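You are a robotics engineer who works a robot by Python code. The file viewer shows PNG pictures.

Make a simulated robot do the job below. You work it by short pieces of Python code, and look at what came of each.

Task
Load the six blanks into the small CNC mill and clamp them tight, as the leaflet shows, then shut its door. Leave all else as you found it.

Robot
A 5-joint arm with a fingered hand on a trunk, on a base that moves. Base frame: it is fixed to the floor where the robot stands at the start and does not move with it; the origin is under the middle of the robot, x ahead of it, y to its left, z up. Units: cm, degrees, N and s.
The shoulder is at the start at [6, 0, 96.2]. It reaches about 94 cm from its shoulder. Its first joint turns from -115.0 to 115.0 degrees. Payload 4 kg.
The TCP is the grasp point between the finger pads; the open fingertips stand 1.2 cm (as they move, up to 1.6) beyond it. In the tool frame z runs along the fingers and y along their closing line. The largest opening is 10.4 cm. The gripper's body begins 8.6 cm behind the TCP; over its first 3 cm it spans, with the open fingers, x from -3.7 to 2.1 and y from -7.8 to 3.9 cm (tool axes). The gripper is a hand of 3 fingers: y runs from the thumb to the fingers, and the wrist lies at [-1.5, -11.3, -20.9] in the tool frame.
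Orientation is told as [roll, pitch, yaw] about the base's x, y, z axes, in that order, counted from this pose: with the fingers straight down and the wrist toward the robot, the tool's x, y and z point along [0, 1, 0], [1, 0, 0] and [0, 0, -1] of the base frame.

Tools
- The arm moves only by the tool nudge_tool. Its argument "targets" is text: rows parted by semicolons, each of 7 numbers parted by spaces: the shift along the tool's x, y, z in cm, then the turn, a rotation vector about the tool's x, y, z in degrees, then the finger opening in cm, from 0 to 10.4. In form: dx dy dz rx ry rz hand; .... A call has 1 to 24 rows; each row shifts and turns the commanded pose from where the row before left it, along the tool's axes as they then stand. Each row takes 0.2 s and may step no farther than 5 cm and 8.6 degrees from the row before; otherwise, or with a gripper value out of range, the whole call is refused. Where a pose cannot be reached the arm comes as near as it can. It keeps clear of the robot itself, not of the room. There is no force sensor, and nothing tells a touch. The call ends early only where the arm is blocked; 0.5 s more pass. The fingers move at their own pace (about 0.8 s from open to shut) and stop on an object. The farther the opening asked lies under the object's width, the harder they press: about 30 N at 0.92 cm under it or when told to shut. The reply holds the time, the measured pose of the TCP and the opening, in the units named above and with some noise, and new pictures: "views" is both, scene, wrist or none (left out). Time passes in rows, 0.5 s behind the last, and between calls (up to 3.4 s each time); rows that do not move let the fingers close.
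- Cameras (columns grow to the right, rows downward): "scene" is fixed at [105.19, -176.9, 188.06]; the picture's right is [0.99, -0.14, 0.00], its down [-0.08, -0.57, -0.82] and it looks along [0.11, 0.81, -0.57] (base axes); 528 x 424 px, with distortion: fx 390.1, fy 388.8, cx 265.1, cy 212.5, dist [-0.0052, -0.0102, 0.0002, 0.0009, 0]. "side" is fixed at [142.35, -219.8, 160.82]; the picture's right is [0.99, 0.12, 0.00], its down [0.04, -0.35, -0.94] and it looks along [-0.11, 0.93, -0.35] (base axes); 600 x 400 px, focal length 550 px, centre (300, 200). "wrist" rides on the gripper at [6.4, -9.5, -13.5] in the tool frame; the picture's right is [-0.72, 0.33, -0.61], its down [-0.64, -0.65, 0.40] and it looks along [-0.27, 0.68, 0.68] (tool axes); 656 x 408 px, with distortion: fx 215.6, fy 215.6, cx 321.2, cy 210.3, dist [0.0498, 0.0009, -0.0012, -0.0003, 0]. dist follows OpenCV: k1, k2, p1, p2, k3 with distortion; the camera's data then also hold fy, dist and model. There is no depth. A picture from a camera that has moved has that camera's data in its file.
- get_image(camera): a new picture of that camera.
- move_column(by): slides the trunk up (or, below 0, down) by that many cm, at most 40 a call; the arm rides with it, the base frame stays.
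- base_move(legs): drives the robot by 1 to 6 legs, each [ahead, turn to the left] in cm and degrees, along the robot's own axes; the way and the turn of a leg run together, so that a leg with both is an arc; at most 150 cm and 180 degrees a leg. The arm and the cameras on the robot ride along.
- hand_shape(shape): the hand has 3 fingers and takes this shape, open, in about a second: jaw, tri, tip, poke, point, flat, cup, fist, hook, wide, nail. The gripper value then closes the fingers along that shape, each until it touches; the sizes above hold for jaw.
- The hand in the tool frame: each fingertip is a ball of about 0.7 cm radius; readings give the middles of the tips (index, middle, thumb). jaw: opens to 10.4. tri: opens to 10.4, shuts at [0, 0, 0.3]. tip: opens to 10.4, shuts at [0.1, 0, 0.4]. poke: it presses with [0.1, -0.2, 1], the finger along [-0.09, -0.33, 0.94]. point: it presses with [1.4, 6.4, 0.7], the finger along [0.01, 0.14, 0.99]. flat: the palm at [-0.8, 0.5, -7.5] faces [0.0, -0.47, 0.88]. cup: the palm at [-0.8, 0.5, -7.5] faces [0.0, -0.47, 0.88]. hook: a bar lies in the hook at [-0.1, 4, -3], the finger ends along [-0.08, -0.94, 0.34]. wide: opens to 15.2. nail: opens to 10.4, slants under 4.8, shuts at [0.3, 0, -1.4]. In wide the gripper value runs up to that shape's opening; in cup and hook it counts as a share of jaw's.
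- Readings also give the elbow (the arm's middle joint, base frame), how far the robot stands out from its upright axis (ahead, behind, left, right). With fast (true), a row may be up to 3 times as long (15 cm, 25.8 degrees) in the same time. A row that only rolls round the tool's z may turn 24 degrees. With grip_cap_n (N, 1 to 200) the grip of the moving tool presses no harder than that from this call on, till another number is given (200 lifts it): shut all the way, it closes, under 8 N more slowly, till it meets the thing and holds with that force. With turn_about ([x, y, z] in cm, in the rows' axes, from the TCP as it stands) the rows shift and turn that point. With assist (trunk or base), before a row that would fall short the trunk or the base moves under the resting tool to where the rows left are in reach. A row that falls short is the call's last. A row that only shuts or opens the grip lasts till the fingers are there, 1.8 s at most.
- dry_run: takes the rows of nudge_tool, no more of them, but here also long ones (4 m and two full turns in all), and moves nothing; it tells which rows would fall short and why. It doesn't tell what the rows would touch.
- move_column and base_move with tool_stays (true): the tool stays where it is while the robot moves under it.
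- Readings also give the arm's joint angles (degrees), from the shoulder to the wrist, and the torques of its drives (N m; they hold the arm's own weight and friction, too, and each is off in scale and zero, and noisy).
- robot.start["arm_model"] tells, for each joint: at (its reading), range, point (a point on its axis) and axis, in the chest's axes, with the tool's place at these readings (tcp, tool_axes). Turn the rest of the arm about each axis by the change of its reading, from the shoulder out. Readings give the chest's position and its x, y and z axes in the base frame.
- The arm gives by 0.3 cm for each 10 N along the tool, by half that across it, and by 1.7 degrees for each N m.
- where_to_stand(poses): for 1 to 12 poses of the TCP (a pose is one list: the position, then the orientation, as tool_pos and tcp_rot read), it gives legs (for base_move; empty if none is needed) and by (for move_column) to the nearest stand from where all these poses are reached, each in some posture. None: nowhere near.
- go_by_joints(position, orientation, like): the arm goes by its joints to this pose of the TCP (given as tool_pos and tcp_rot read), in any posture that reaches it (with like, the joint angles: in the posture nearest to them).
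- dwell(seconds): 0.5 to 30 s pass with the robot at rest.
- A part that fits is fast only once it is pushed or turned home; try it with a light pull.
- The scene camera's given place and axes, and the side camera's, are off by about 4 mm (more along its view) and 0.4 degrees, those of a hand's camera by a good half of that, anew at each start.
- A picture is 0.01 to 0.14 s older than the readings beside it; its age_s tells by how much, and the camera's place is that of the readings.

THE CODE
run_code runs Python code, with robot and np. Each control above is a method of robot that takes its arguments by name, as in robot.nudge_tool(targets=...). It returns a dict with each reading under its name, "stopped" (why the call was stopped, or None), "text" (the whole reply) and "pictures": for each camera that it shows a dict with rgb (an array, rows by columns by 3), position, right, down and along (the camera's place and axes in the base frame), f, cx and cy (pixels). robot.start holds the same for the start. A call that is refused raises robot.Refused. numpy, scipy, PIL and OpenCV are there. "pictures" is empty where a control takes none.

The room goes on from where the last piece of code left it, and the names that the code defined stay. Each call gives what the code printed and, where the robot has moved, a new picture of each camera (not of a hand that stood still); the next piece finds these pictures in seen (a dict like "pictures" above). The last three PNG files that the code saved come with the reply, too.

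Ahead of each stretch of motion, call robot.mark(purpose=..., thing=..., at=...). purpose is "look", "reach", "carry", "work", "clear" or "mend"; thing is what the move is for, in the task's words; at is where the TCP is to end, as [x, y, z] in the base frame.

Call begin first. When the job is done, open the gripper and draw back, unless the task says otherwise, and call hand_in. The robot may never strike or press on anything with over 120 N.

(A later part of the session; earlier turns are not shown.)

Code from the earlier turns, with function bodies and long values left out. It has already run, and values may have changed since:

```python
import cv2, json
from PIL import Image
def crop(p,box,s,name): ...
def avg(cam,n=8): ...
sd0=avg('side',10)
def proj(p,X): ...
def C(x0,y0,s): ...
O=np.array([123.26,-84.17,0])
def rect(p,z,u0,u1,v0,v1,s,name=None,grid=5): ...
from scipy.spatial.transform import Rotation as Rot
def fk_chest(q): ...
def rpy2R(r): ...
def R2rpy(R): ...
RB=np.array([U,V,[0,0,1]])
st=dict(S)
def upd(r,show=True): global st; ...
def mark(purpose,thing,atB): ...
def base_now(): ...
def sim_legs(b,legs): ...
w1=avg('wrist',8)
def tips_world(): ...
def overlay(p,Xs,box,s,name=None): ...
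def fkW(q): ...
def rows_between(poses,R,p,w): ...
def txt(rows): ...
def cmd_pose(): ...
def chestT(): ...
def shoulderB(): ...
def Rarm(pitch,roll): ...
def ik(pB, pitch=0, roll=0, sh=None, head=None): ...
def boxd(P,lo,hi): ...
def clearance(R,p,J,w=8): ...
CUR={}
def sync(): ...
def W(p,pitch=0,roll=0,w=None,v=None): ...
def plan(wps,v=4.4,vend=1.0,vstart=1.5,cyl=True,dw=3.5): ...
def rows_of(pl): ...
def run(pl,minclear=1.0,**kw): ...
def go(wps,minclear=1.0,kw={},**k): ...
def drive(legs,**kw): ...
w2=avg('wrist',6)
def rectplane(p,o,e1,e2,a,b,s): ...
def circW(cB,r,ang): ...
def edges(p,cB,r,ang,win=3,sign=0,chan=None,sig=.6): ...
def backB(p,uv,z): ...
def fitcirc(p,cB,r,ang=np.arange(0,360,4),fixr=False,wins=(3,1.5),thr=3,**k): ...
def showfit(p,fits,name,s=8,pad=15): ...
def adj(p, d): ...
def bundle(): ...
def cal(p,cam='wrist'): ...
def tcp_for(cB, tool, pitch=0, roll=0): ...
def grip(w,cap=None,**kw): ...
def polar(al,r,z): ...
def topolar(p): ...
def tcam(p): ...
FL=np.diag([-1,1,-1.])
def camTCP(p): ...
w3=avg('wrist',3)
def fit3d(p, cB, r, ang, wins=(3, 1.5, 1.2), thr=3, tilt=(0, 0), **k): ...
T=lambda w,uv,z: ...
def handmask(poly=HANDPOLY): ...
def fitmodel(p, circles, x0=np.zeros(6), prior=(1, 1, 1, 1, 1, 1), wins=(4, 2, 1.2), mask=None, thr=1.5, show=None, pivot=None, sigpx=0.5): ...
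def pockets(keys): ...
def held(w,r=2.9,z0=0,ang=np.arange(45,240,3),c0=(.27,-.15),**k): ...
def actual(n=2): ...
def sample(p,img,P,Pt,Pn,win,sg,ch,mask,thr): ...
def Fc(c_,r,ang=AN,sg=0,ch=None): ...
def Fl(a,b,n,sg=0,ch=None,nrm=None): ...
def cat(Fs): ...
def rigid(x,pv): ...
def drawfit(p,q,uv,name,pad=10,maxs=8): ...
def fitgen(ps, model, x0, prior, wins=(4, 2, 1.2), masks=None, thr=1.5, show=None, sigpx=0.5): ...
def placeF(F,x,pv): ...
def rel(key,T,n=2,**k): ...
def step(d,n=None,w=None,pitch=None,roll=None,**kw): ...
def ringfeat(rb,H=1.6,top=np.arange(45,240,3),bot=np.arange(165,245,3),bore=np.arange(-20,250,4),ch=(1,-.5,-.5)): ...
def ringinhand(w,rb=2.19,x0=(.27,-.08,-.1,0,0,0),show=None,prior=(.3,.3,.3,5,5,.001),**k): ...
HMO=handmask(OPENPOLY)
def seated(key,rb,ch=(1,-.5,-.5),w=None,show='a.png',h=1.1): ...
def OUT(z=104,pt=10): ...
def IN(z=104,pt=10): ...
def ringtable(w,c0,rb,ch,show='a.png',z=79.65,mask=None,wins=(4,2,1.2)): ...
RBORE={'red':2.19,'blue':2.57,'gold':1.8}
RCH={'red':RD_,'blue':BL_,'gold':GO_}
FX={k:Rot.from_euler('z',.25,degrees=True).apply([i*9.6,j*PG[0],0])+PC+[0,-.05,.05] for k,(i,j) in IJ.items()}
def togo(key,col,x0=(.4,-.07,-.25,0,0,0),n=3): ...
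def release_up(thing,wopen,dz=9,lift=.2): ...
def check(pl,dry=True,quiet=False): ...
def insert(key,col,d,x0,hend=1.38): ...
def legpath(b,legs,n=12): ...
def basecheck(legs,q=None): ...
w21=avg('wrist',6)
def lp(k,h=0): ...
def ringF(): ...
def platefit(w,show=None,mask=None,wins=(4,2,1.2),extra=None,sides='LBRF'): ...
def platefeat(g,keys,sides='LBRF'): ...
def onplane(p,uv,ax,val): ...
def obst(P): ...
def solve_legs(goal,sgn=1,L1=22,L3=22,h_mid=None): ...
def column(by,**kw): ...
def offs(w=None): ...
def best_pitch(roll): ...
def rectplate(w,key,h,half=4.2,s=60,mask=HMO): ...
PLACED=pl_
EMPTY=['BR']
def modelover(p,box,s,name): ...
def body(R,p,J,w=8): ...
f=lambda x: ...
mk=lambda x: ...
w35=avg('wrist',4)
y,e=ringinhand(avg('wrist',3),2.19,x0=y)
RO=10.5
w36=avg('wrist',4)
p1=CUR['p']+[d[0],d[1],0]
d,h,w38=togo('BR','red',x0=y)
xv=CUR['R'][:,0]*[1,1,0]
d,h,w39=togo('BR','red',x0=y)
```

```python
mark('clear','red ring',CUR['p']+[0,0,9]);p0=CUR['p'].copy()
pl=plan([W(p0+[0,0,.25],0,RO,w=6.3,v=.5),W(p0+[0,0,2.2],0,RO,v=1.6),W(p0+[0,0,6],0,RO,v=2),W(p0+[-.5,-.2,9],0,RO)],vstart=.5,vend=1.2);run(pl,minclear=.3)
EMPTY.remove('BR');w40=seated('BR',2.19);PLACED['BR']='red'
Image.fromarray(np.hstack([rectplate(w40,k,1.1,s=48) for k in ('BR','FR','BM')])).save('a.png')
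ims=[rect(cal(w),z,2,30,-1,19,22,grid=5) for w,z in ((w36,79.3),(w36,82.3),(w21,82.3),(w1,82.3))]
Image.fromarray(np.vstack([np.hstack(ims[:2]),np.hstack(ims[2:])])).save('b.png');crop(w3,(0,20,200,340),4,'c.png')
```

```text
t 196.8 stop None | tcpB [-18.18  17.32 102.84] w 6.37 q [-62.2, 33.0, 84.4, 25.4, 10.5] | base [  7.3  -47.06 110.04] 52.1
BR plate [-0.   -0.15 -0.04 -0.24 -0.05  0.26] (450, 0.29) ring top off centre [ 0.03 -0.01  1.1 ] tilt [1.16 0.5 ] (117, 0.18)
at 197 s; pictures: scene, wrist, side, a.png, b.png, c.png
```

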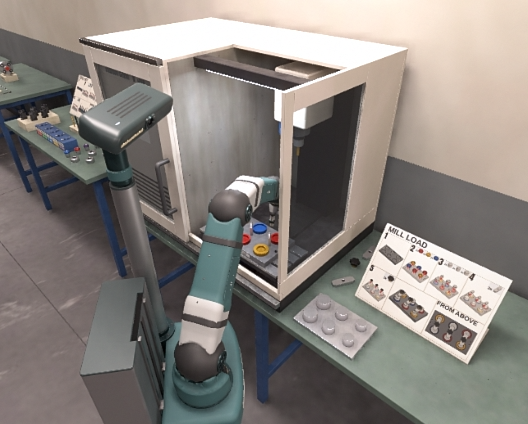

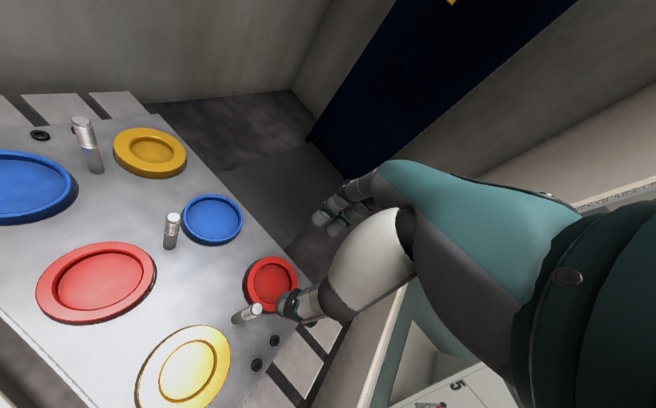

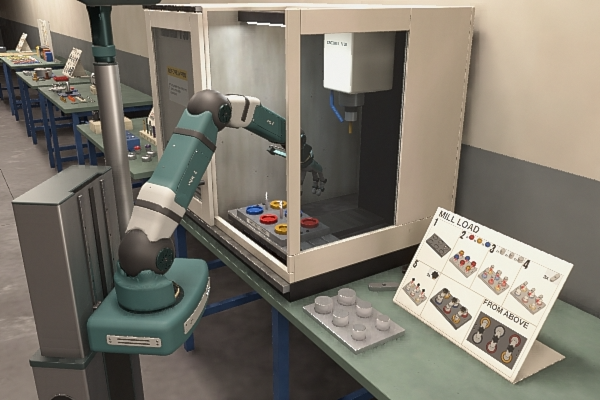

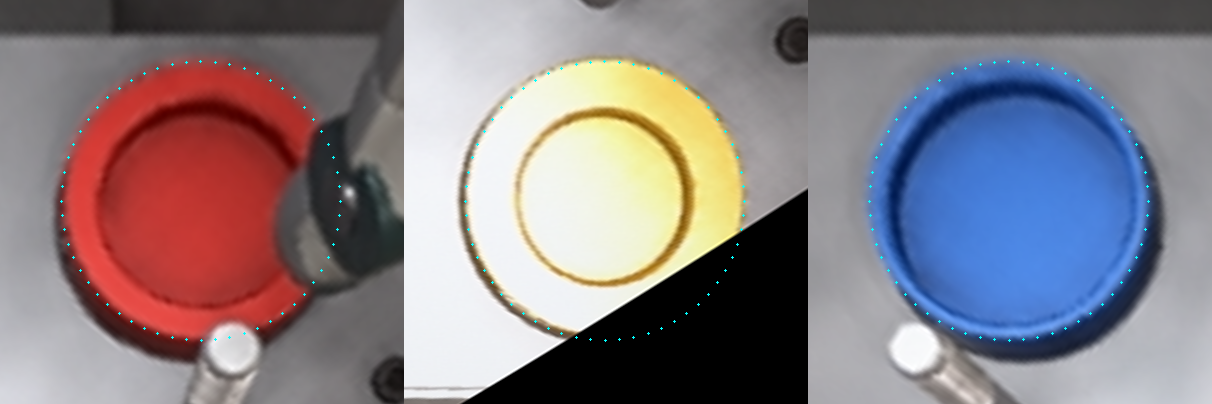

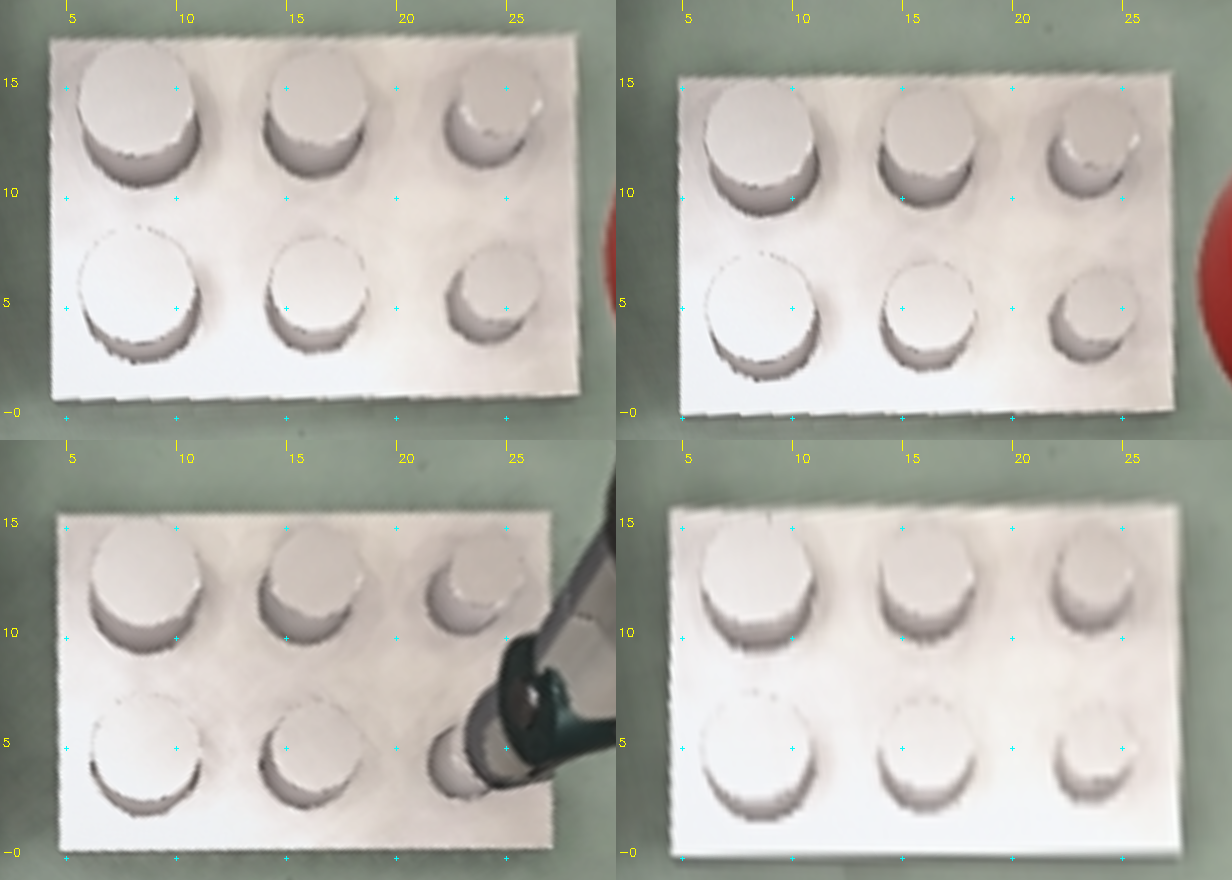

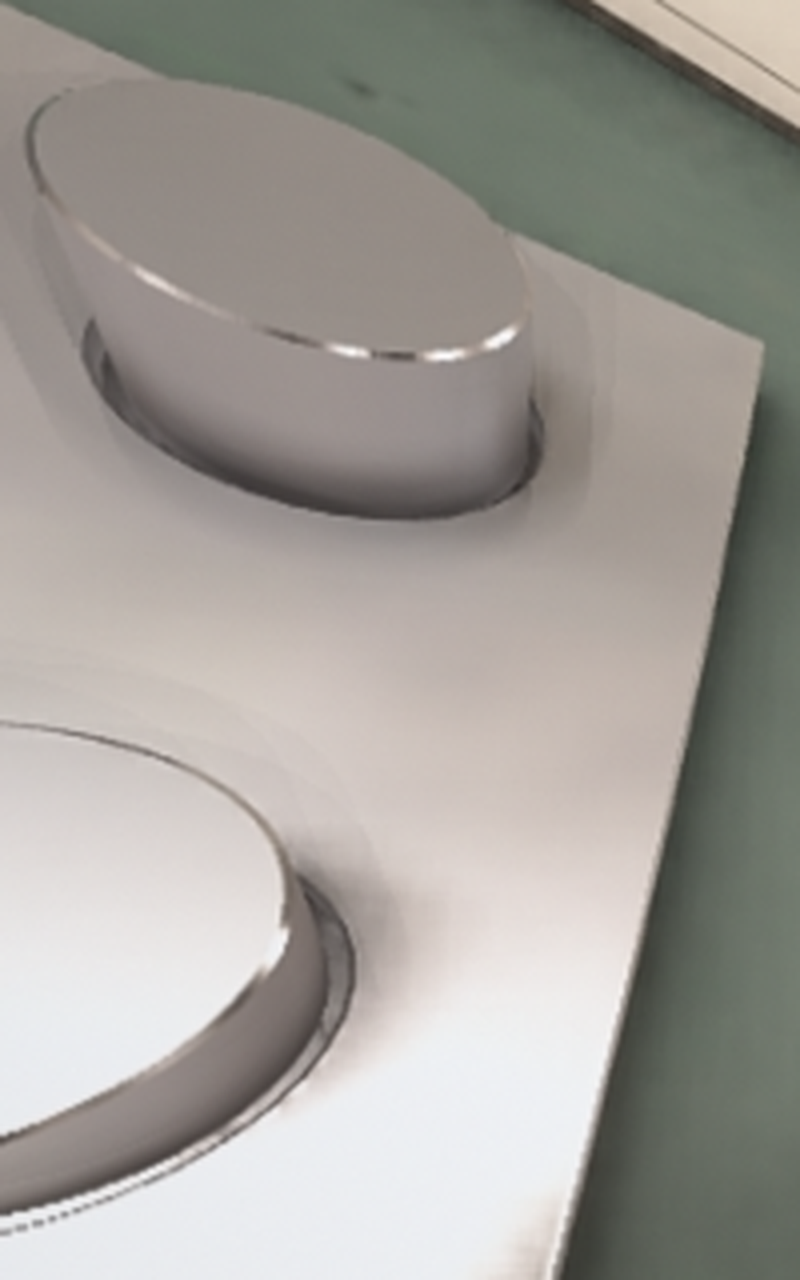

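```python
NOM=np.zeros((408,656),np.uint8)
def tryfit(ws,c0,r0,masks=None,show=None,prior=(.3,.3,.4,.15),wins=(4,2,1.2)):
    x,e=fitgen([cal(w) for w in ws],lambda x,i:cat([Fc(x[:3],x[3],np.arange(0,360,3.),0)]),np.r_[c0,r0],prior,wins=wins,masks=masks or [HMO]*len(ws),show=show,thr=2);return x,e
for nm,c0,r0,ws in (('SB',[24.2,13.2,82.1],1.65,[w36,w21,w2,w3]),('SF',[24.2,5.1,82.1],1.65,[w36,w2,w3]),('MB',[16.3,13.1,82.1],2.05,[w36,w21,w35]),('MF',[16.3,5.1,82.1],2.05,[w36,w21]),('LB',[8.4,13,82.1],2.45,[w36,w21]),('LF',[8.4,5,82.1],2.45,[w36,w21])):
    print(nm,tryfit(ws,c0,r0,show='a.png' if nm=='SB' else None))
cc=C(0,20,4)
print(tryfit([w2],[24.2,5.1,82.0],1.65,prior=(.5,.5,.01,.2),show='b.png'))
print(tryfit([w3],[24.2,13.2,82.0],1.65,prior=(.5,.5,.01,.2),wins=(8,4,2,1.2)))
pd=cal(sd0,'side');Xs_=[circW([u,v,82.0],r,np.arange(0,360,20.)) for u,r in((8.4,2.45),(16.3,2.05),(24.2,1.65)) for v in(5.05,13.1)]
overlay(pd,np.vstack(Xs_),(305,280,400,345),12,'c.png')
```

```text
SB (array([23.98, 13.26, 81.98,  1.68]), (325, 0.41))
SF (array([23.98,  5.21, 82.1 ,  1.68]), (245, 0.24))
MB (array([16.24, 13.07, 82.76,  2.25]), (205, 0.34))
MF (array([16.25,  4.92, 82.65,  1.96]), (225, 0.21))
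LB (array([ 8.61, 12.69, 82.92,  2.42]), (206, 0.23))
LF (array([ 8.58,  5.05, 82.27,  2.42]), (211, 0.29))
(array([23.96,  5.23, 82.  ,  1.69]), (111, 0.16))
(array([23.94, 13.25, 82.  ,  1.64]), (111, 0.12))
at 197 s; pictures: a.png, b.png, c.png
```

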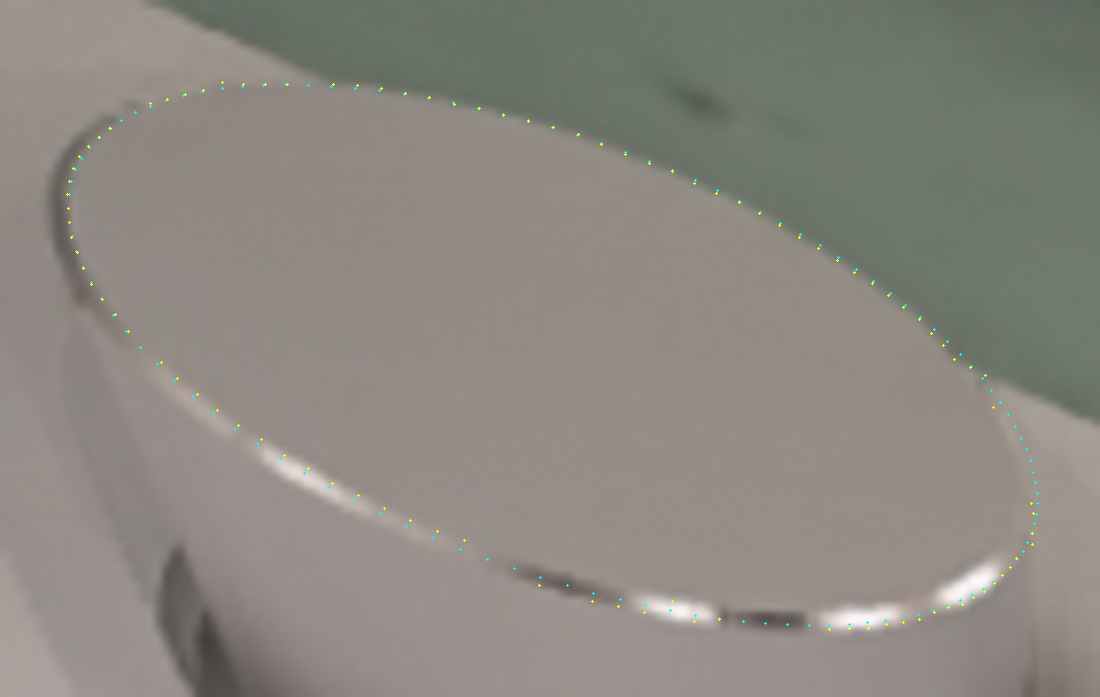

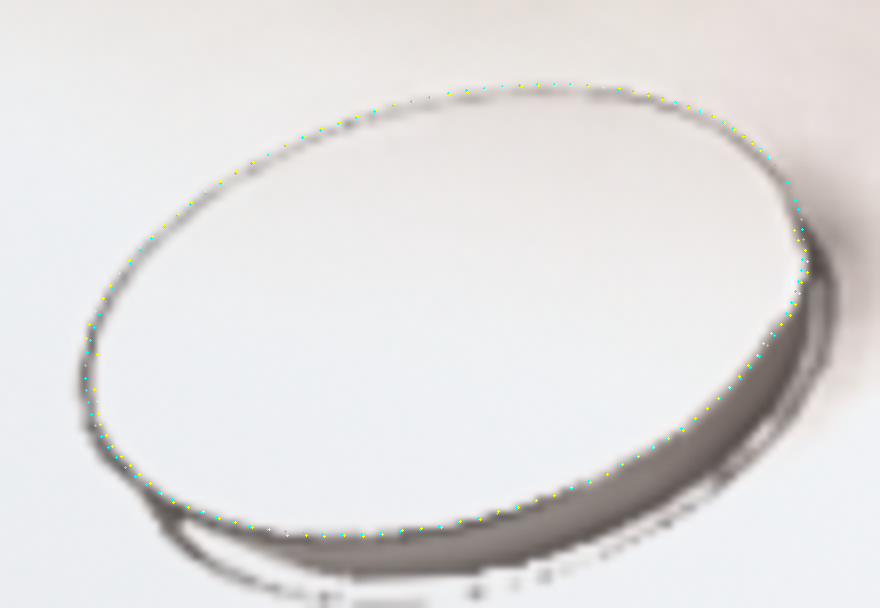

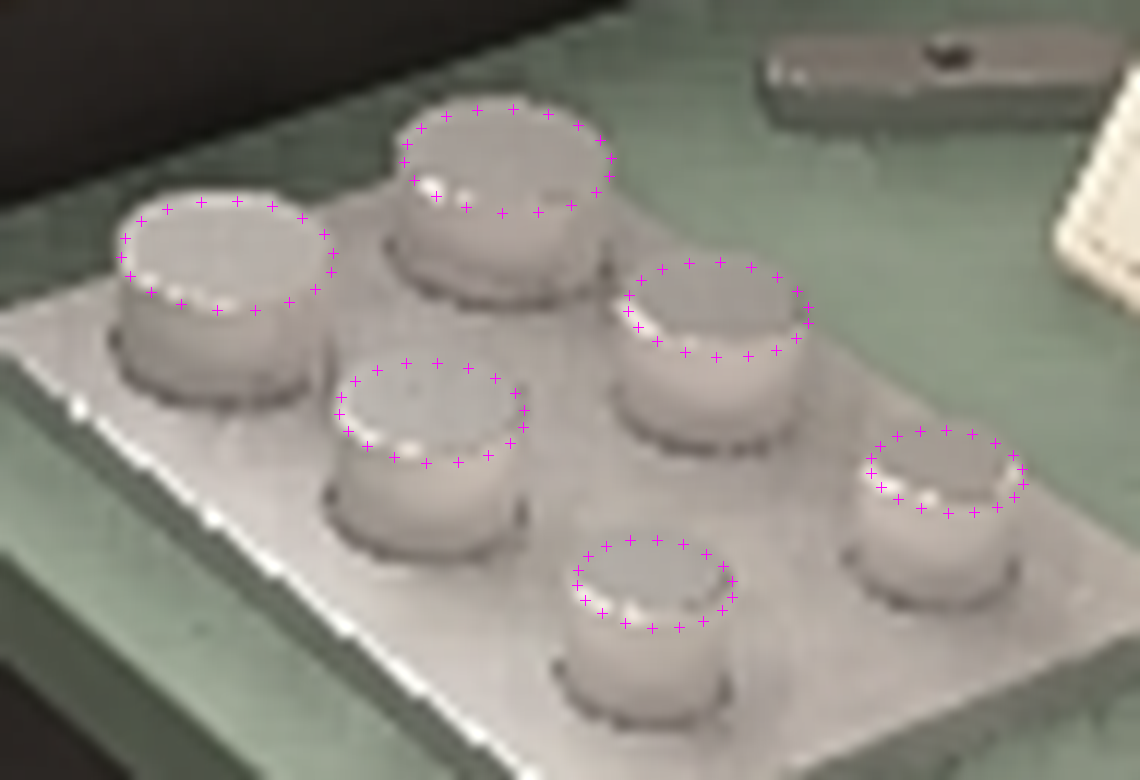

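```python
BLK={'SF':([23.98,5.2],1.7),'SB':([23.95,13.25],1.7),'MF':([16.2,5.1],2.1),'MB':([16.15,13.15],2.1),'LF':([8.4,5.0],2.5),'LB':([8.35,13.05],2.5)}
ZB=82.1;ap,rp=topolar([-1.8,0,0])
def POST(z=105): return W(polar(ap,33,z),11,0)
def out_path(w=None):
    al,r=topolar(CUR['p']);return [W(polar(max(al+1,118.5),min(r-12,50),103.6),2,CUR['roll']*.4,w=w),POST()]
def hover_blank(k,dz=4.5):
    c_,r_=BLK[k];g=tcp_for([*c_,ZB+dz],[-.25,-.05,0]);al,r=topolar(g);mark('reach','blank',g)
    mid=[W(polar(min(al+6,93),max(37,r-12),99),4,0)] if al<88 else [W(polar(92,36,101),6,0),W(polar(al-1,r-6,93),1,0)]
    pl=plan(out_path(2*r_+2)+mid+[W(g+[0,0,3],v=4.4),W(g,v=2.5)],vend=1);print(check(pl));run(pl,minclear=.8)
    w=avg('wrist',4);x,e=tryfit([w],[*c_,ZB],r_-.03,prior=(.3,.3,.05,.02),show='a.png',wins=(3,2,1.2));print(k,x,e,'offs',offs(w));return x[:3],w
cb,w41=hover_blank('SF')
```

```text
19 rows; q [-64. -16.  89. -12.   0.] [-21.  30. 142.  31.  10.] ok clear 1.5 ('right wall', 'fore', 0) every row is in reach
(True, np.float64(1.5176180415123728))
t 201.1 stop None | tcpB [23.73  5.36 86.56] w 5.39 q [-21.3, 28.7, 125.8, -11.3, 0.1] | base [  7.3  -47.06 110.04] 52.1
SF [24.03  5.15 82.12  1.71] (73, 0.19) offs [-0.03  0.05  0.01]
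at 201 s; pictures: scene, wrist, side, a.png
```

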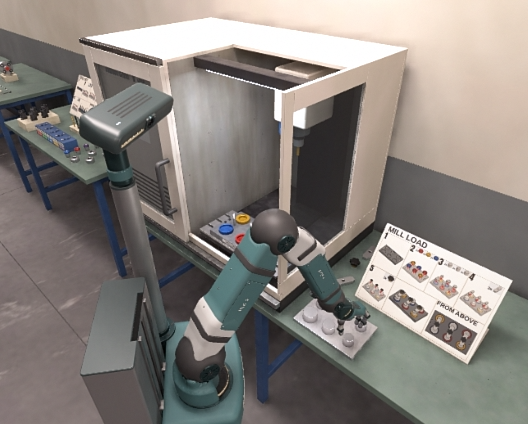

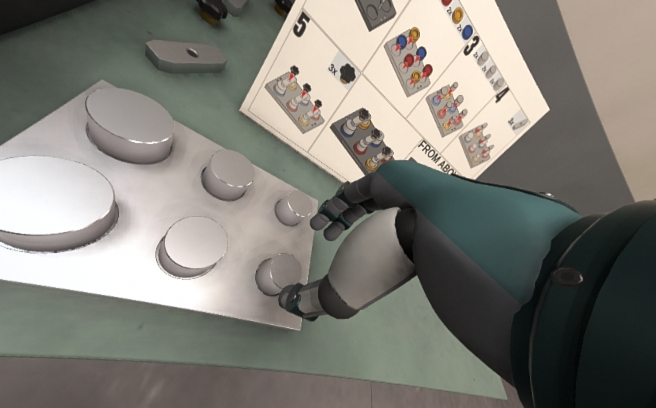

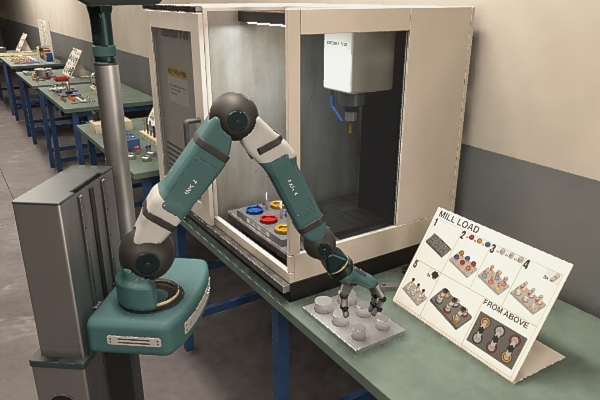

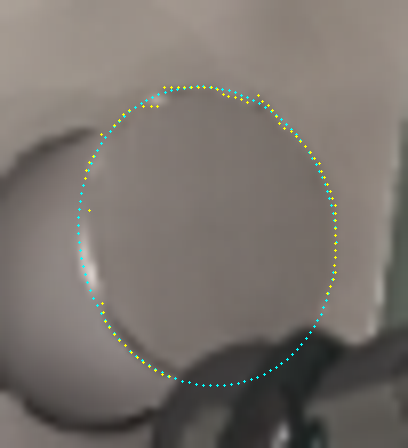

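```python
def take_blank(k,cb,roll=0):
    r_=BLK[k][1];g=tcp_for([cb[0],cb[1],ZB-.4],[-.22,-.05,0],0,roll);mark('reach','blank',g)
    go([W(g,0,roll,v=2,w=2*r_+1.5)],vend=.6,minclear=.5)
    wa=avg('wrist',2);grip(2*r_-1.4,18);wb=avg('wrist',3);assert 2*r_-1.1<st['width']<2*r_+.1
    return wa,wb
wa,wb=take_blank('SF',cb)
mark('carry','blank',FX['BL']+[0,0,4])
go([W(CUR['p']+[0,0,1.5],v=1.2),W(CUR['p']+[0,0,6])],vstart=.6,vend=2)
wc=avg('wrist',4);print(st['width'],st['fingertips'],st['joint torques'])
crop(wb,(240,200,370,330),7,'a.png');crop(wc,(240,200,370,330),7,'b.png')
rect(cal(wc),79.3,18,30,0,10,70,'c.png',grid=1)
```

```text
t 202.1 stop None | tcpB [23.88  5.26 81.72] w 4.87 q [-21.2, 36.4, 125.0, -18.1, 0.0] | base [  7.3  -47.06 110.04] 52.1
t 203.1 stop None | tcpB [23.87  5.28 81.69] w 2.74 q [-21.2, 36.5, 124.9, -18.1, 0.0] | base [  7.3  -47.06 110.04] 52.1
tips [[0.56, 1.89, 0.41], [-1.15, 2.11, 0.38], [-0.04, -2.06, 0.25]]
t 204.4 stop None | tcpB [23.93  5.21 87.75] w 2.59 q [-21.2, 26.8, 126.3, -9.9, 0.0] | base [  7.3  -47.06 110.04] 52.1
2.59 [[0.56, 1.89, 0.41], [-1.15, 2.11, 0.38], [0.02, -2.02, 0.31]] [-0.17, -17.12, -0.67, -5.42, 0.05, -0.76, 0.1]
at 204 s; pictures: scene, wrist, side, a.png, b.png, c.png
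```

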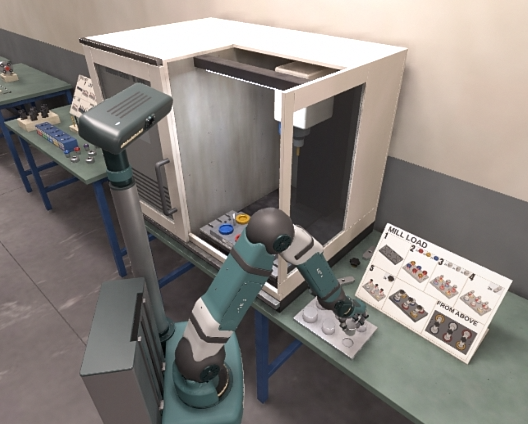

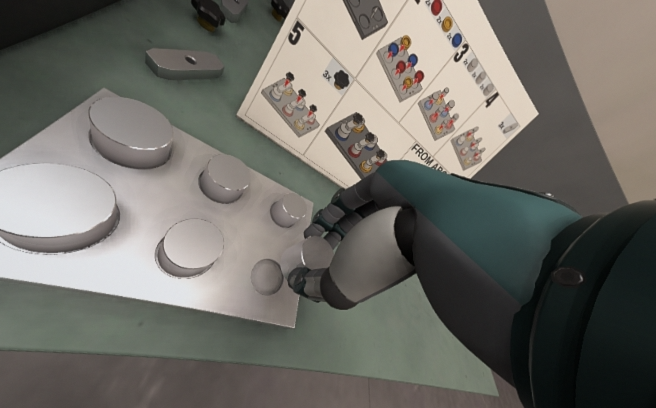

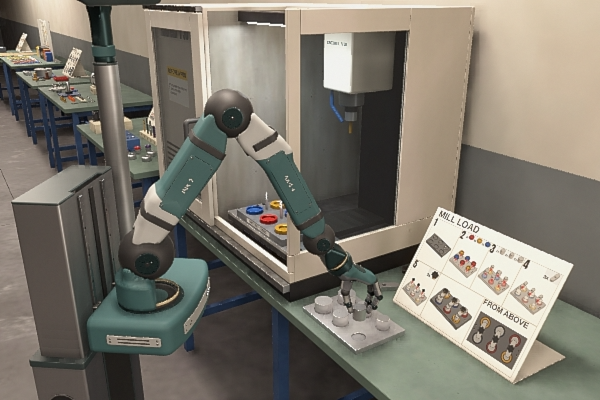

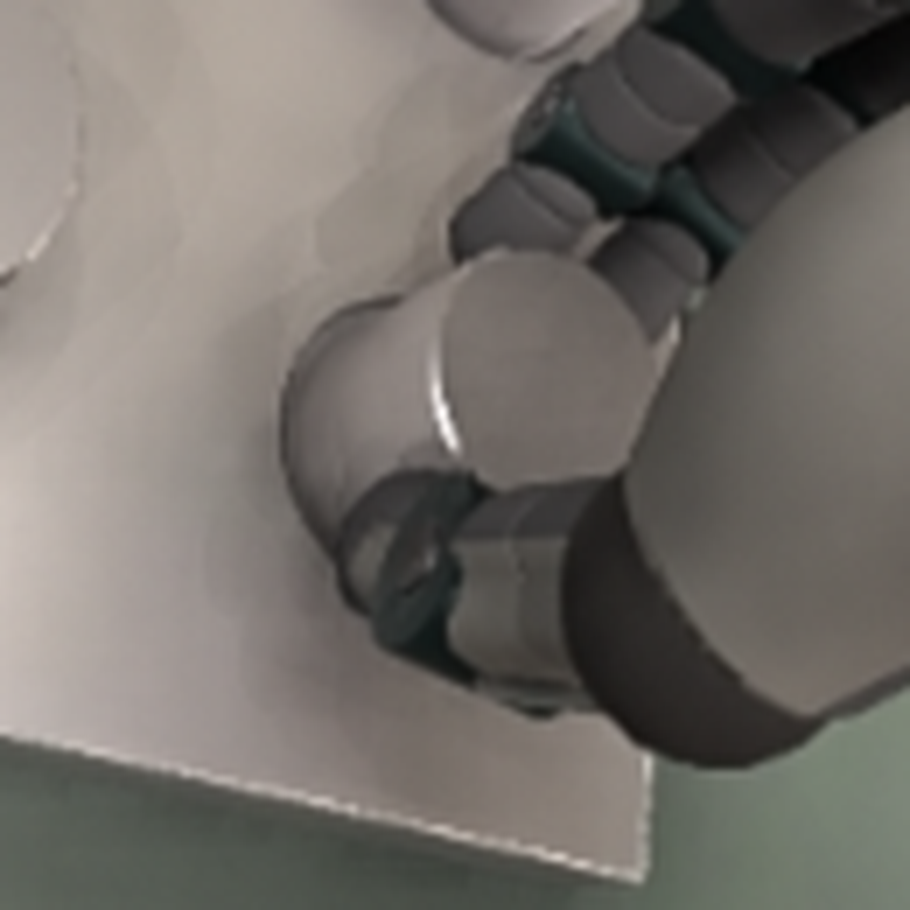

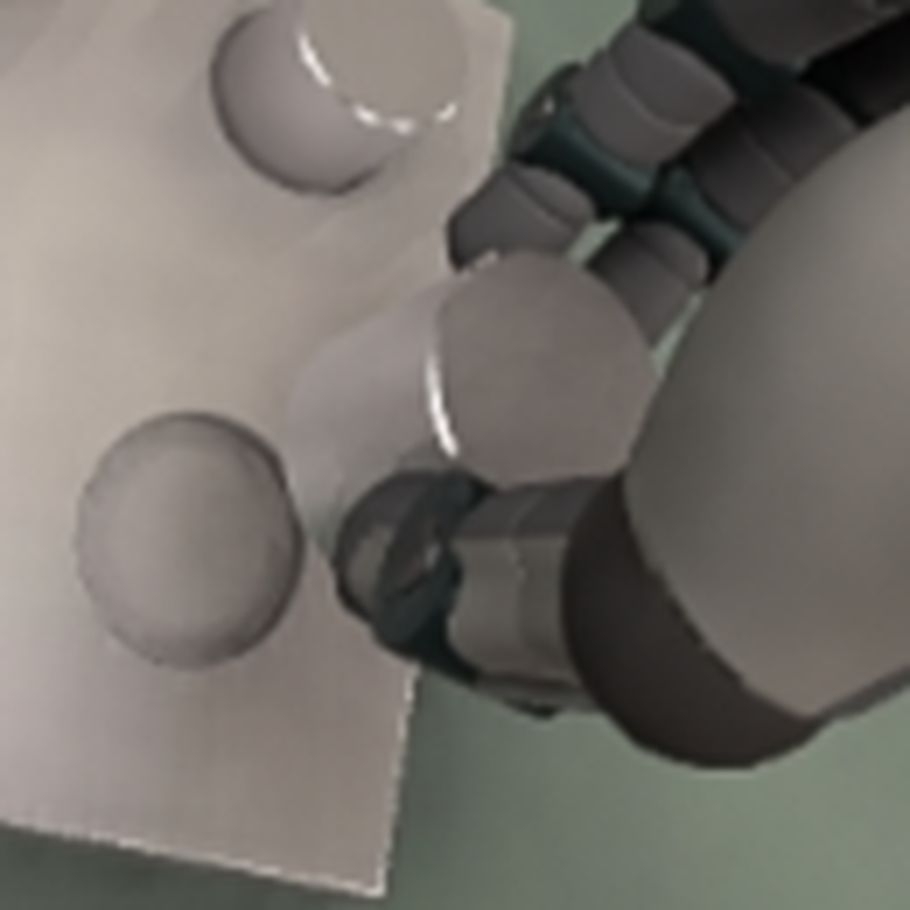

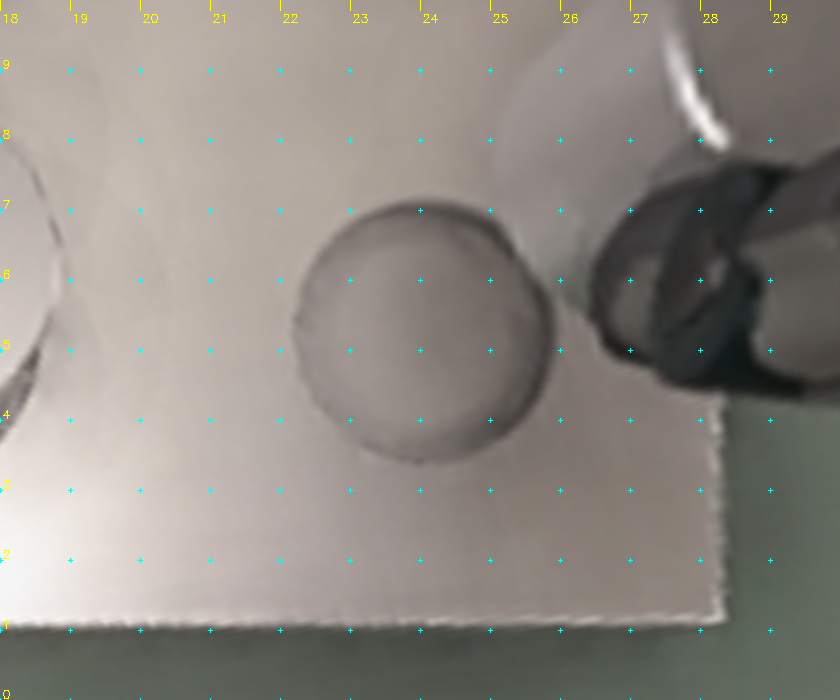

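```python
def thumbmask(r_):
    dy=(2.9-r_)*11;dx=(2.9-r_)*6.5
    return handmask(np.array([[274+dx,335],[276+dx,292-dy],[284+dx,279-dy],[300+dx,278-dy],[326,275-dy*.9],[328,258],[337,240],[352,222],[385,154],[656,190],[656,408],[268,408]],np.int32))
def blankF(r_,H,foot=True):
    F=[Fc([0,0,0],r_-.03,np.arange(0,360,3.),0)]
    if foot:
        F.append(Fc([0,0,-H],r_-.02,np.arange(150,270,3.),0));a=np.radians(149);n=np.array([np.cos(a),np.sin(a),0]);F.append(Fl(r_*n+[0,0,-.8],r_*n+[0,0,-H],15,0,nrm=n))
    return cat(F)
HB_=3.1
def blankinhand(w,r_,x0,prior=(.2,.2,.04,1.5,1.5,.001),H=None,show=None,foot=True,wins=(2.5,1.5,1.2)):
    F=blankF(r_,H or HB_,foot);return fitgen([tcam(w)],lambda x,i:placeF(F,x,np.zeros(3)),x0,prior,wins=wins,masks=[thumbmask(r_)],show=show,thr=1.5)
y0,e=blankinhand(wb,1.7,(.25,-.05,.41,0,0,0),foot=False,prior=(.2,.2,.01,.3,.3,.001));print(y0,e)
x,e=fitgen([tcam(wc)],lambda x,i:placeF(blankF(1.7,x[6]),x[:6],np.zeros(3)),np.r_[y0,3.1],(.2,.2,.03,.3,.3,.001,.5),wins=(3,1.5,1.2),masks=[thumbmask(1.7)],show='a.png',thr=1);print(x,e)
for dz in (.2,.3,.4,.5): print(dz,fitcirc(cal(wc),[24.05,5.25,79.3-dz],1.82,sign=-1,wins=(1.5,1),fixr=True,ang=np.arange(-20,100,4))[0])
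print(fitcirc(cal(wc),[24.05,5.25,79.3],1.85,sign=1,wins=(1.5,1))[:3])
```

```text
[ 0.29  0.01  0.41 -0.07 -0.05  0.  ] (49, 0.21)
[ 0.31 -0.03  0.41  0.05  0.12 -0.    3.1 ] (90, 0.17)
0.2 [23.95  5.16 79.1 ]
0.3 [23.99  5.2  79.  ]
0.4 [24.04  5.24 78.9 ]
0.5 [24.09  5.27 78.8 ]
(array([24.06,  5.26, 79.3 ]), np.float64(1.8794761713254888), np.float64(0.011110322898886138))
at 204 s; pictures: a.png
```

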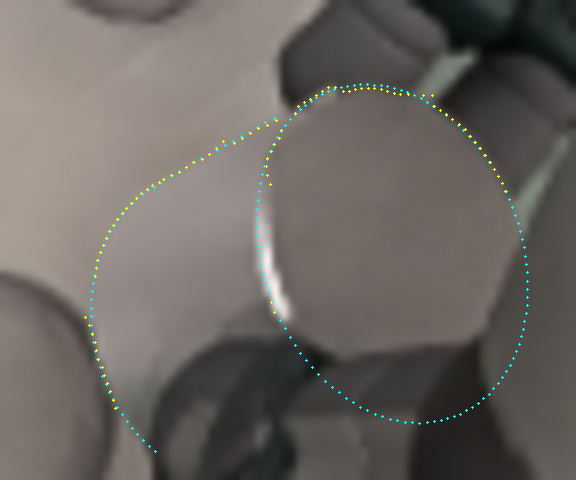

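```python
HB_=3.15;HR=1.1
def cylmask(w,y,r_):
    m=thumbmask(r_).copy();Rr=Rot.from_rotvec(y[3:],degrees=True);P=np.vstack([Rr.apply(Fc([0,0,-h],r_+.12)[0])+y[:3] for h in(0,HB_)])
    cv2.fillConvexPoly(m,cv2.convexHull(proj(tcam(w),O+P@RB).round().astype(np.int32)),1);cv2.fillPoly(m,[np.array([[302,228],[312,212],[316,195],[345,176],[385,154],[385,240],[330,240]],np.int32)],1);return m
def blank_togo(key,r_,y0,n=3,show=None):
    w,R,pa=actual(n);y,e2=blankinhand(w,r_,y0);m=cylmask(w,y,r_);P,x,e=platefit(w,mask=m)
    col=PLACED[key];Rr=Rot.from_rotvec(x[3:],degrees=True);c0=P[key]+Rr.apply([0,0,HR])
    F=cat([Fc([0,0,0],2.9,np.arange(0,360,3.),-1,RCH[col]),Fc([0,0,0],RBORE[col],np.arange(0,360,3.),1,RCH[col])])
    z,e3=fitgen([cal(w)],lambda z,i:placeF(F,z,c0),np.r_[0,0,0,x[3:]],[.05,.05,.02,.1,.1,.001],wins=(2,1.2),masks=[m],show=show)
    ax=FL@Rot.from_rotvec(y[3:],degrees=True).apply([0,0,1.]);foot=pa+R@(FL@y[:3]-HB_*ax);d=c0+z[:3]-foot
    print(key,'foot to ring top (tool)',R.T@d,'blank',y[:5],e2,'ring off',z[:2],e3,'plate',e,'torq',st['joint torques'][:2]);crop(w,(240,200,370,330),6,'b.png');return d,y,w
def carry_blank(key,r_,y,roll=0):
    g=tcp_for(FX[key]+[0,0,HR+.7+HB_],FL@y[:3],0,roll);al,r=topolar(g);a0,r0=topolar(CUR['p']);mark('carry','blank',g)
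    first=[W(polar(min(a0+5,93),max(37,r0-12),99),4,roll*.5)] if a0<88 else [W(polar(a0-1,r0-6,93),1,0),W(polar(92,36,101),6,0)]
    zt=102.8 if key[0]=='B' else 102
    pl=plan(first+[POST(),W(polar(max(al+1,118.5),47,103.8),2,roll*.6),W(polar(al+.7,r-2.5,zt),0,roll),W(g+[0,0,3],0,roll,v=2.5),W(g,0,roll,v=1.4)],vstart=2,vend=.5);print(check(pl));run(pl,minclear=.5)
yb=x[:6];carry_blank('BL',1.7,yb)
d,yb,w42=blank_togo('BL',1.7,yb,show='a.png')
```

```text
25 rows; q [-76. -16.  47.  -9.   0.] [-21.  58. 142.  40.   0.] ok clear 4.8 ('right wall', 'palm', 8) every row is in reach
(True, np.float64(4.819888599896974))
t 210.3 stop None | tcpB [-37.66  17.61  96.83] w 2.49 q [-75.8, 58.8, 47.9, 36.4, -0.1] | base [  7.3  -47.06 110.04] 52.1
BL foot to ring top (tool) [ 0.09 -0.35  0.49] blank [ 0.41 -0.03  0.41  0.23 -0.15] (95, 0.1) ring off [-0.02 -0.01] (71, 0.2) plate (207, 0.18) torq [-0.12, -29.4]
at 210 s; pictures: scene, wrist, side, a.png, b.png
```

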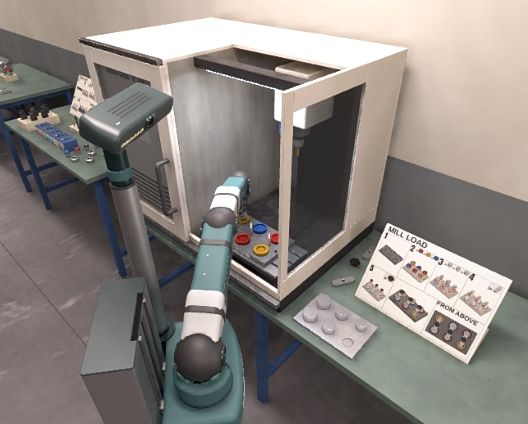

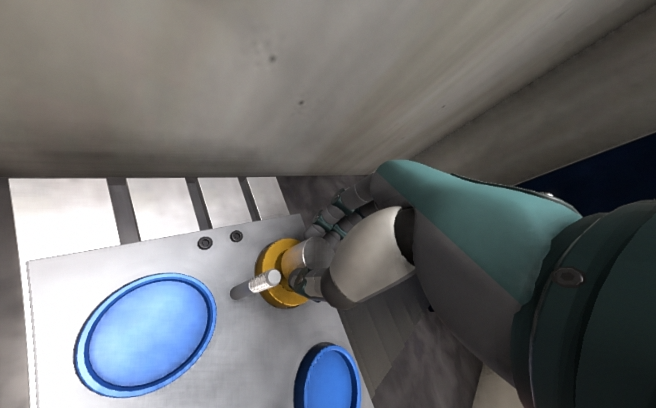

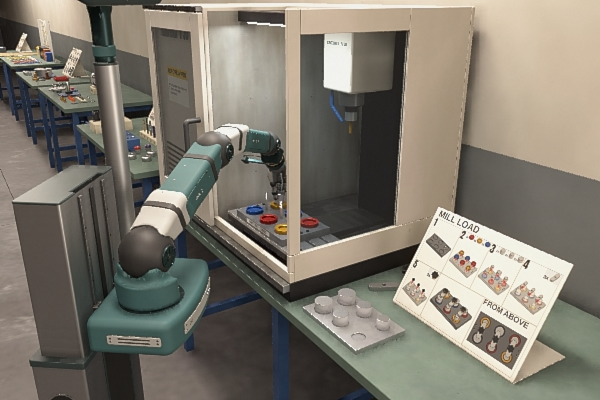

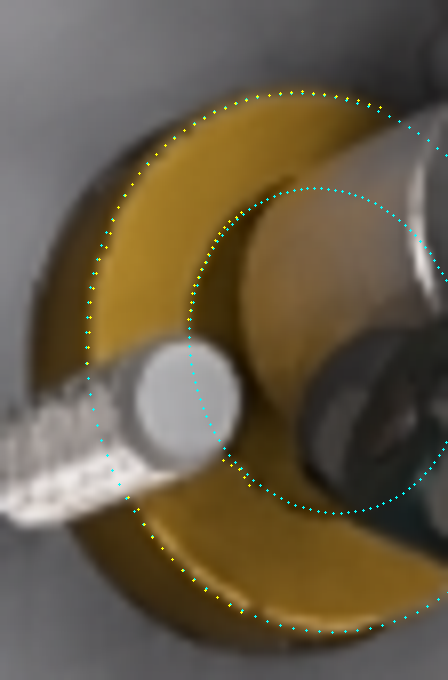

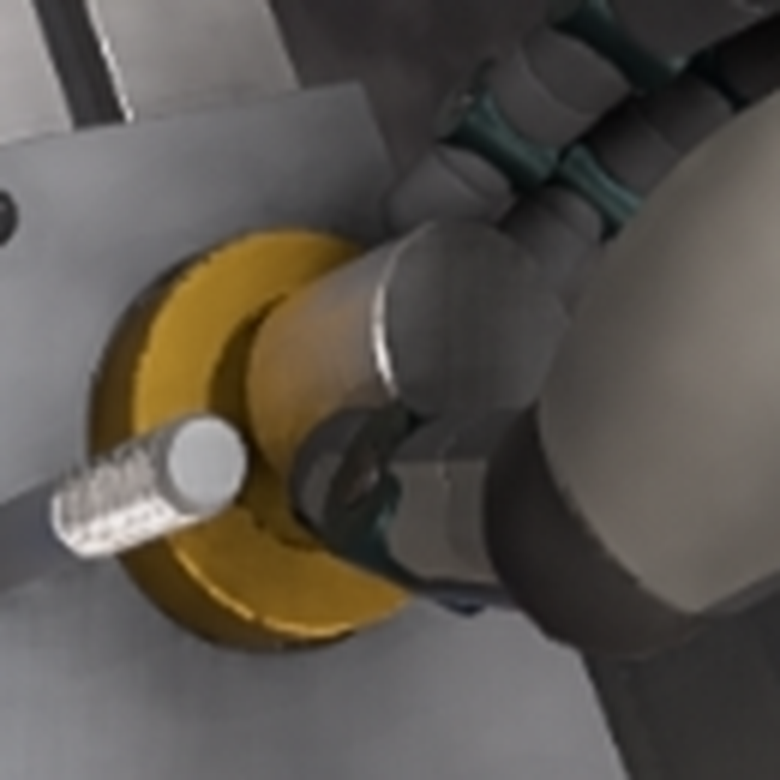

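```python
def blank_insert(key,r_,d,y):
    step([d[0],d[1],d[2]+.15],2)
    d,y,w=blank_togo(key,r_,y);t0=np.array(st['joint torques'])
    if np.hypot(*d[:2])<.17:
        step([d[0],d[1],d[2]-.6],3)
        d,y,w=blank_togo(key,r_,y);print('torque change',np.array(st['joint torques'])-t0)
    return d,y,t0
d,yb,t0=blank_insert('BL',1.7,d,yb)
```

```text
t 211.1 stop None | tcpB [-37.52  17.37  96.64] w 2.53 q [-75.9, 57.7, 50.3, 35.0, 0.0] | base [  7.3  -47.06 110.04] 52.1
BL foot to ring top (tool) [-0.19  0.22  0.31] blank [ 0.48  0.01  0.42 -2.51  2.26] (92, 0.23) ring off [-0.02  0.01] (46, 0.11) plate (210, 0.19) torq [-0.08, -28.9]
at 211 s; pictures: scene, wrist, side, b.png
```

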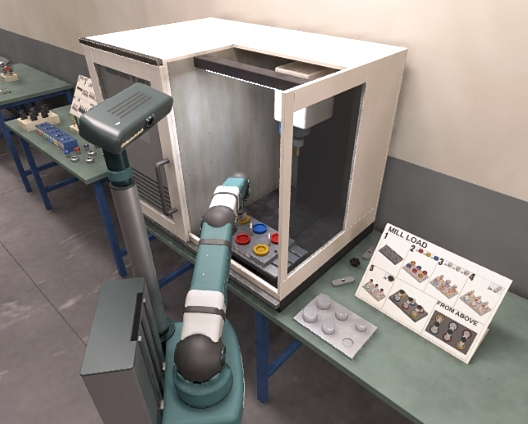

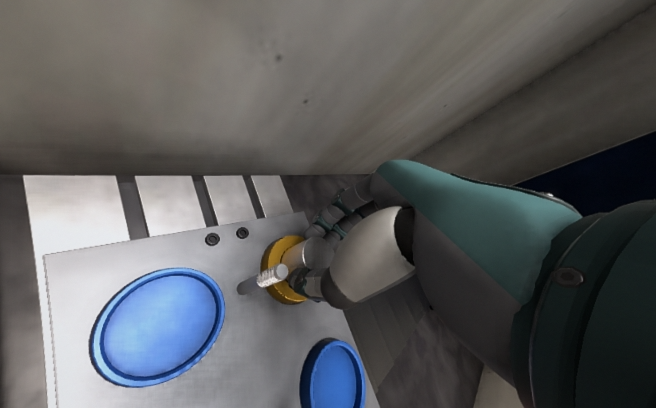

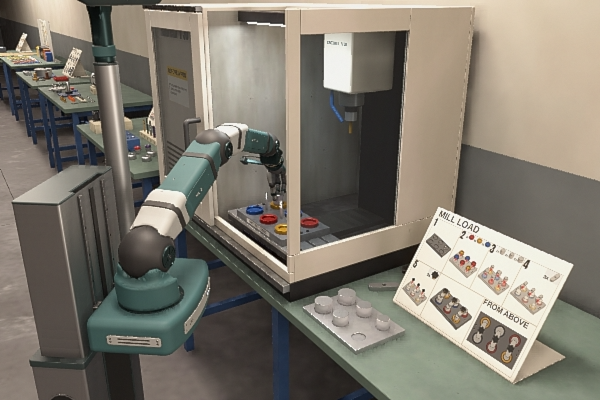

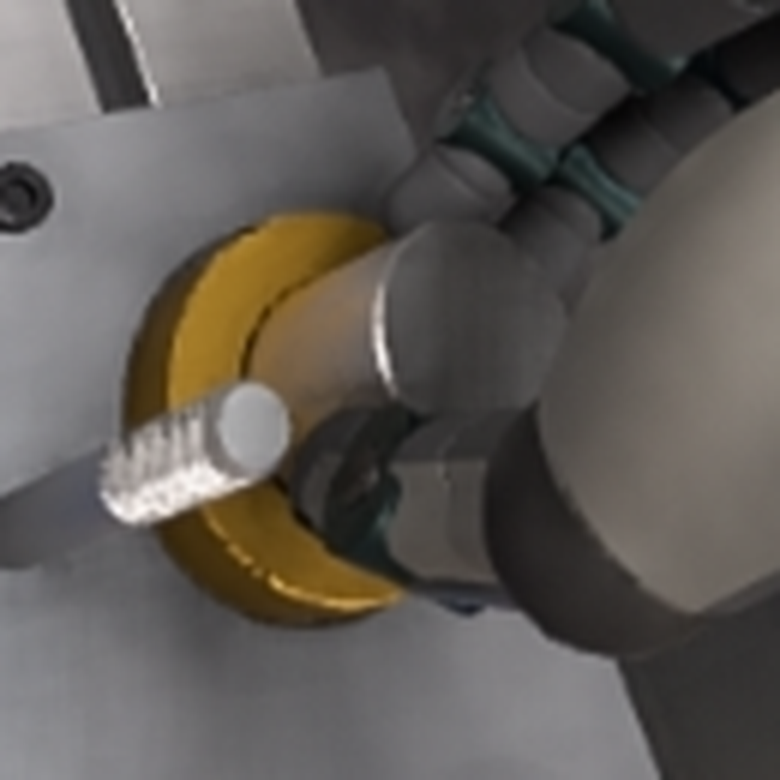

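```python
_bih=blankinhand
def blank_togo(key,r_,y0,n=3,show=None,fixed=False):
    w,R,pa=actual(n);y,e2=blankinhand(w,r_,y0) if not fixed else (y0,blankinhand(w,r_,y0,foot=False,prior=(.2,.2,.01,.1,.1,.001))[0][:2]-y0[:2]);m=cylmask(w,y,r_);P,x,e=platefit(w,mask=m)
    col=PLACED[key];Rr=Rot.from_rotvec(x[3:],degrees=True);c0=P[key]+Rr.apply([0,0,HR])
    F=cat([Fc([0,0,0],2.9,np.arange(0,360,3.),-1,RCH[col]),Fc([0,0,0],RBORE[col],np.arange(0,360,3.),1,RCH[col])])
    z,e3=fitgen([cal(w)],lambda z,i:placeF(F,z,c0),np.r_[0,0,0,x[3:]],[.05,.05,.02,.1,.1,.001],wins=(2,1.2),masks=[m],show=show)
    ax=FL@Rot.from_rotvec(y[3:],degrees=True).apply([0,0,1.]);foot=pa+R@(FL@y[:3]-HB_*ax);d=c0+z[:3]-foot
    print(key,'foot to ring top (tool)',R.T@d,'blank',y[:5],e2,'ring off',z[:2],e3[0],'plate',e,'torq',st['joint torques'][:2]);crop(w,(240,200,370,330),6,'b.png');return d,y,w
def enter(key,r_,d,y,depth=.6):
    t0=np.array(st['joint torques']);p0=CUR['p'].copy();pl=[]
    for dd in ([d[0],d[1],min(0,d[2]+.12)],[d[0],d[1],d[2]-.15],[d[0],d[1],d[2]-.4],[d[0],d[1],d[2]-depth]):
        R,q,J=ik(p0+dd,CUR['pitch'],CUR['roll']);pl.append(dict(R=R,p=p0+dd,q=q,J=J,w=CUR['w'],pitch=CUR['pitch'],roll=CUR['roll']))
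    run(pl,minclear=.3);d,y,w=blank_togo(key,r_,y,fixed=True);print('torque change',np.array(st['joint torques'])-t0);return d,t0
yb=np.array([.41,-.03,.41,.1,0,0]);d,yb,w=blank_togo('BL',1.7,yb,fixed=True)
d,t0=enter('BL',1.7,d,yb)
```

```text
BL foot to ring top (tool) [-0.14  0.12  0.3 ] blank [ 0.41 -0.03  0.41  0.1   0.  ] [0.16 0.04] ring off [-0.02  0.01] 46 plate (210, 0.19) torq [-0.08, -28.9]
t 212.4 stop None | tcpB [-37.4   17.35  95.88] w 2.57 q [-75.8, 58.3, 50.4, 34.3, -0.1] | base [  7.3  -47.06 110.04] 52.1
BL foot to ring top (tool) [ 0.02  0.02 -0.44] blank [ 0.41 -0.03  0.41  0.1   0.  ] [0.12 0.01] ring off [-0.02 -0.  ] 43 plate (204, 0.19) torq [-0.2, -29.43]
torque change [-0.12 -0.53  0.14  0.5   0.01 -0.12  0.01]
at 212 s; pictures: scene, wrist, side, b.png
```

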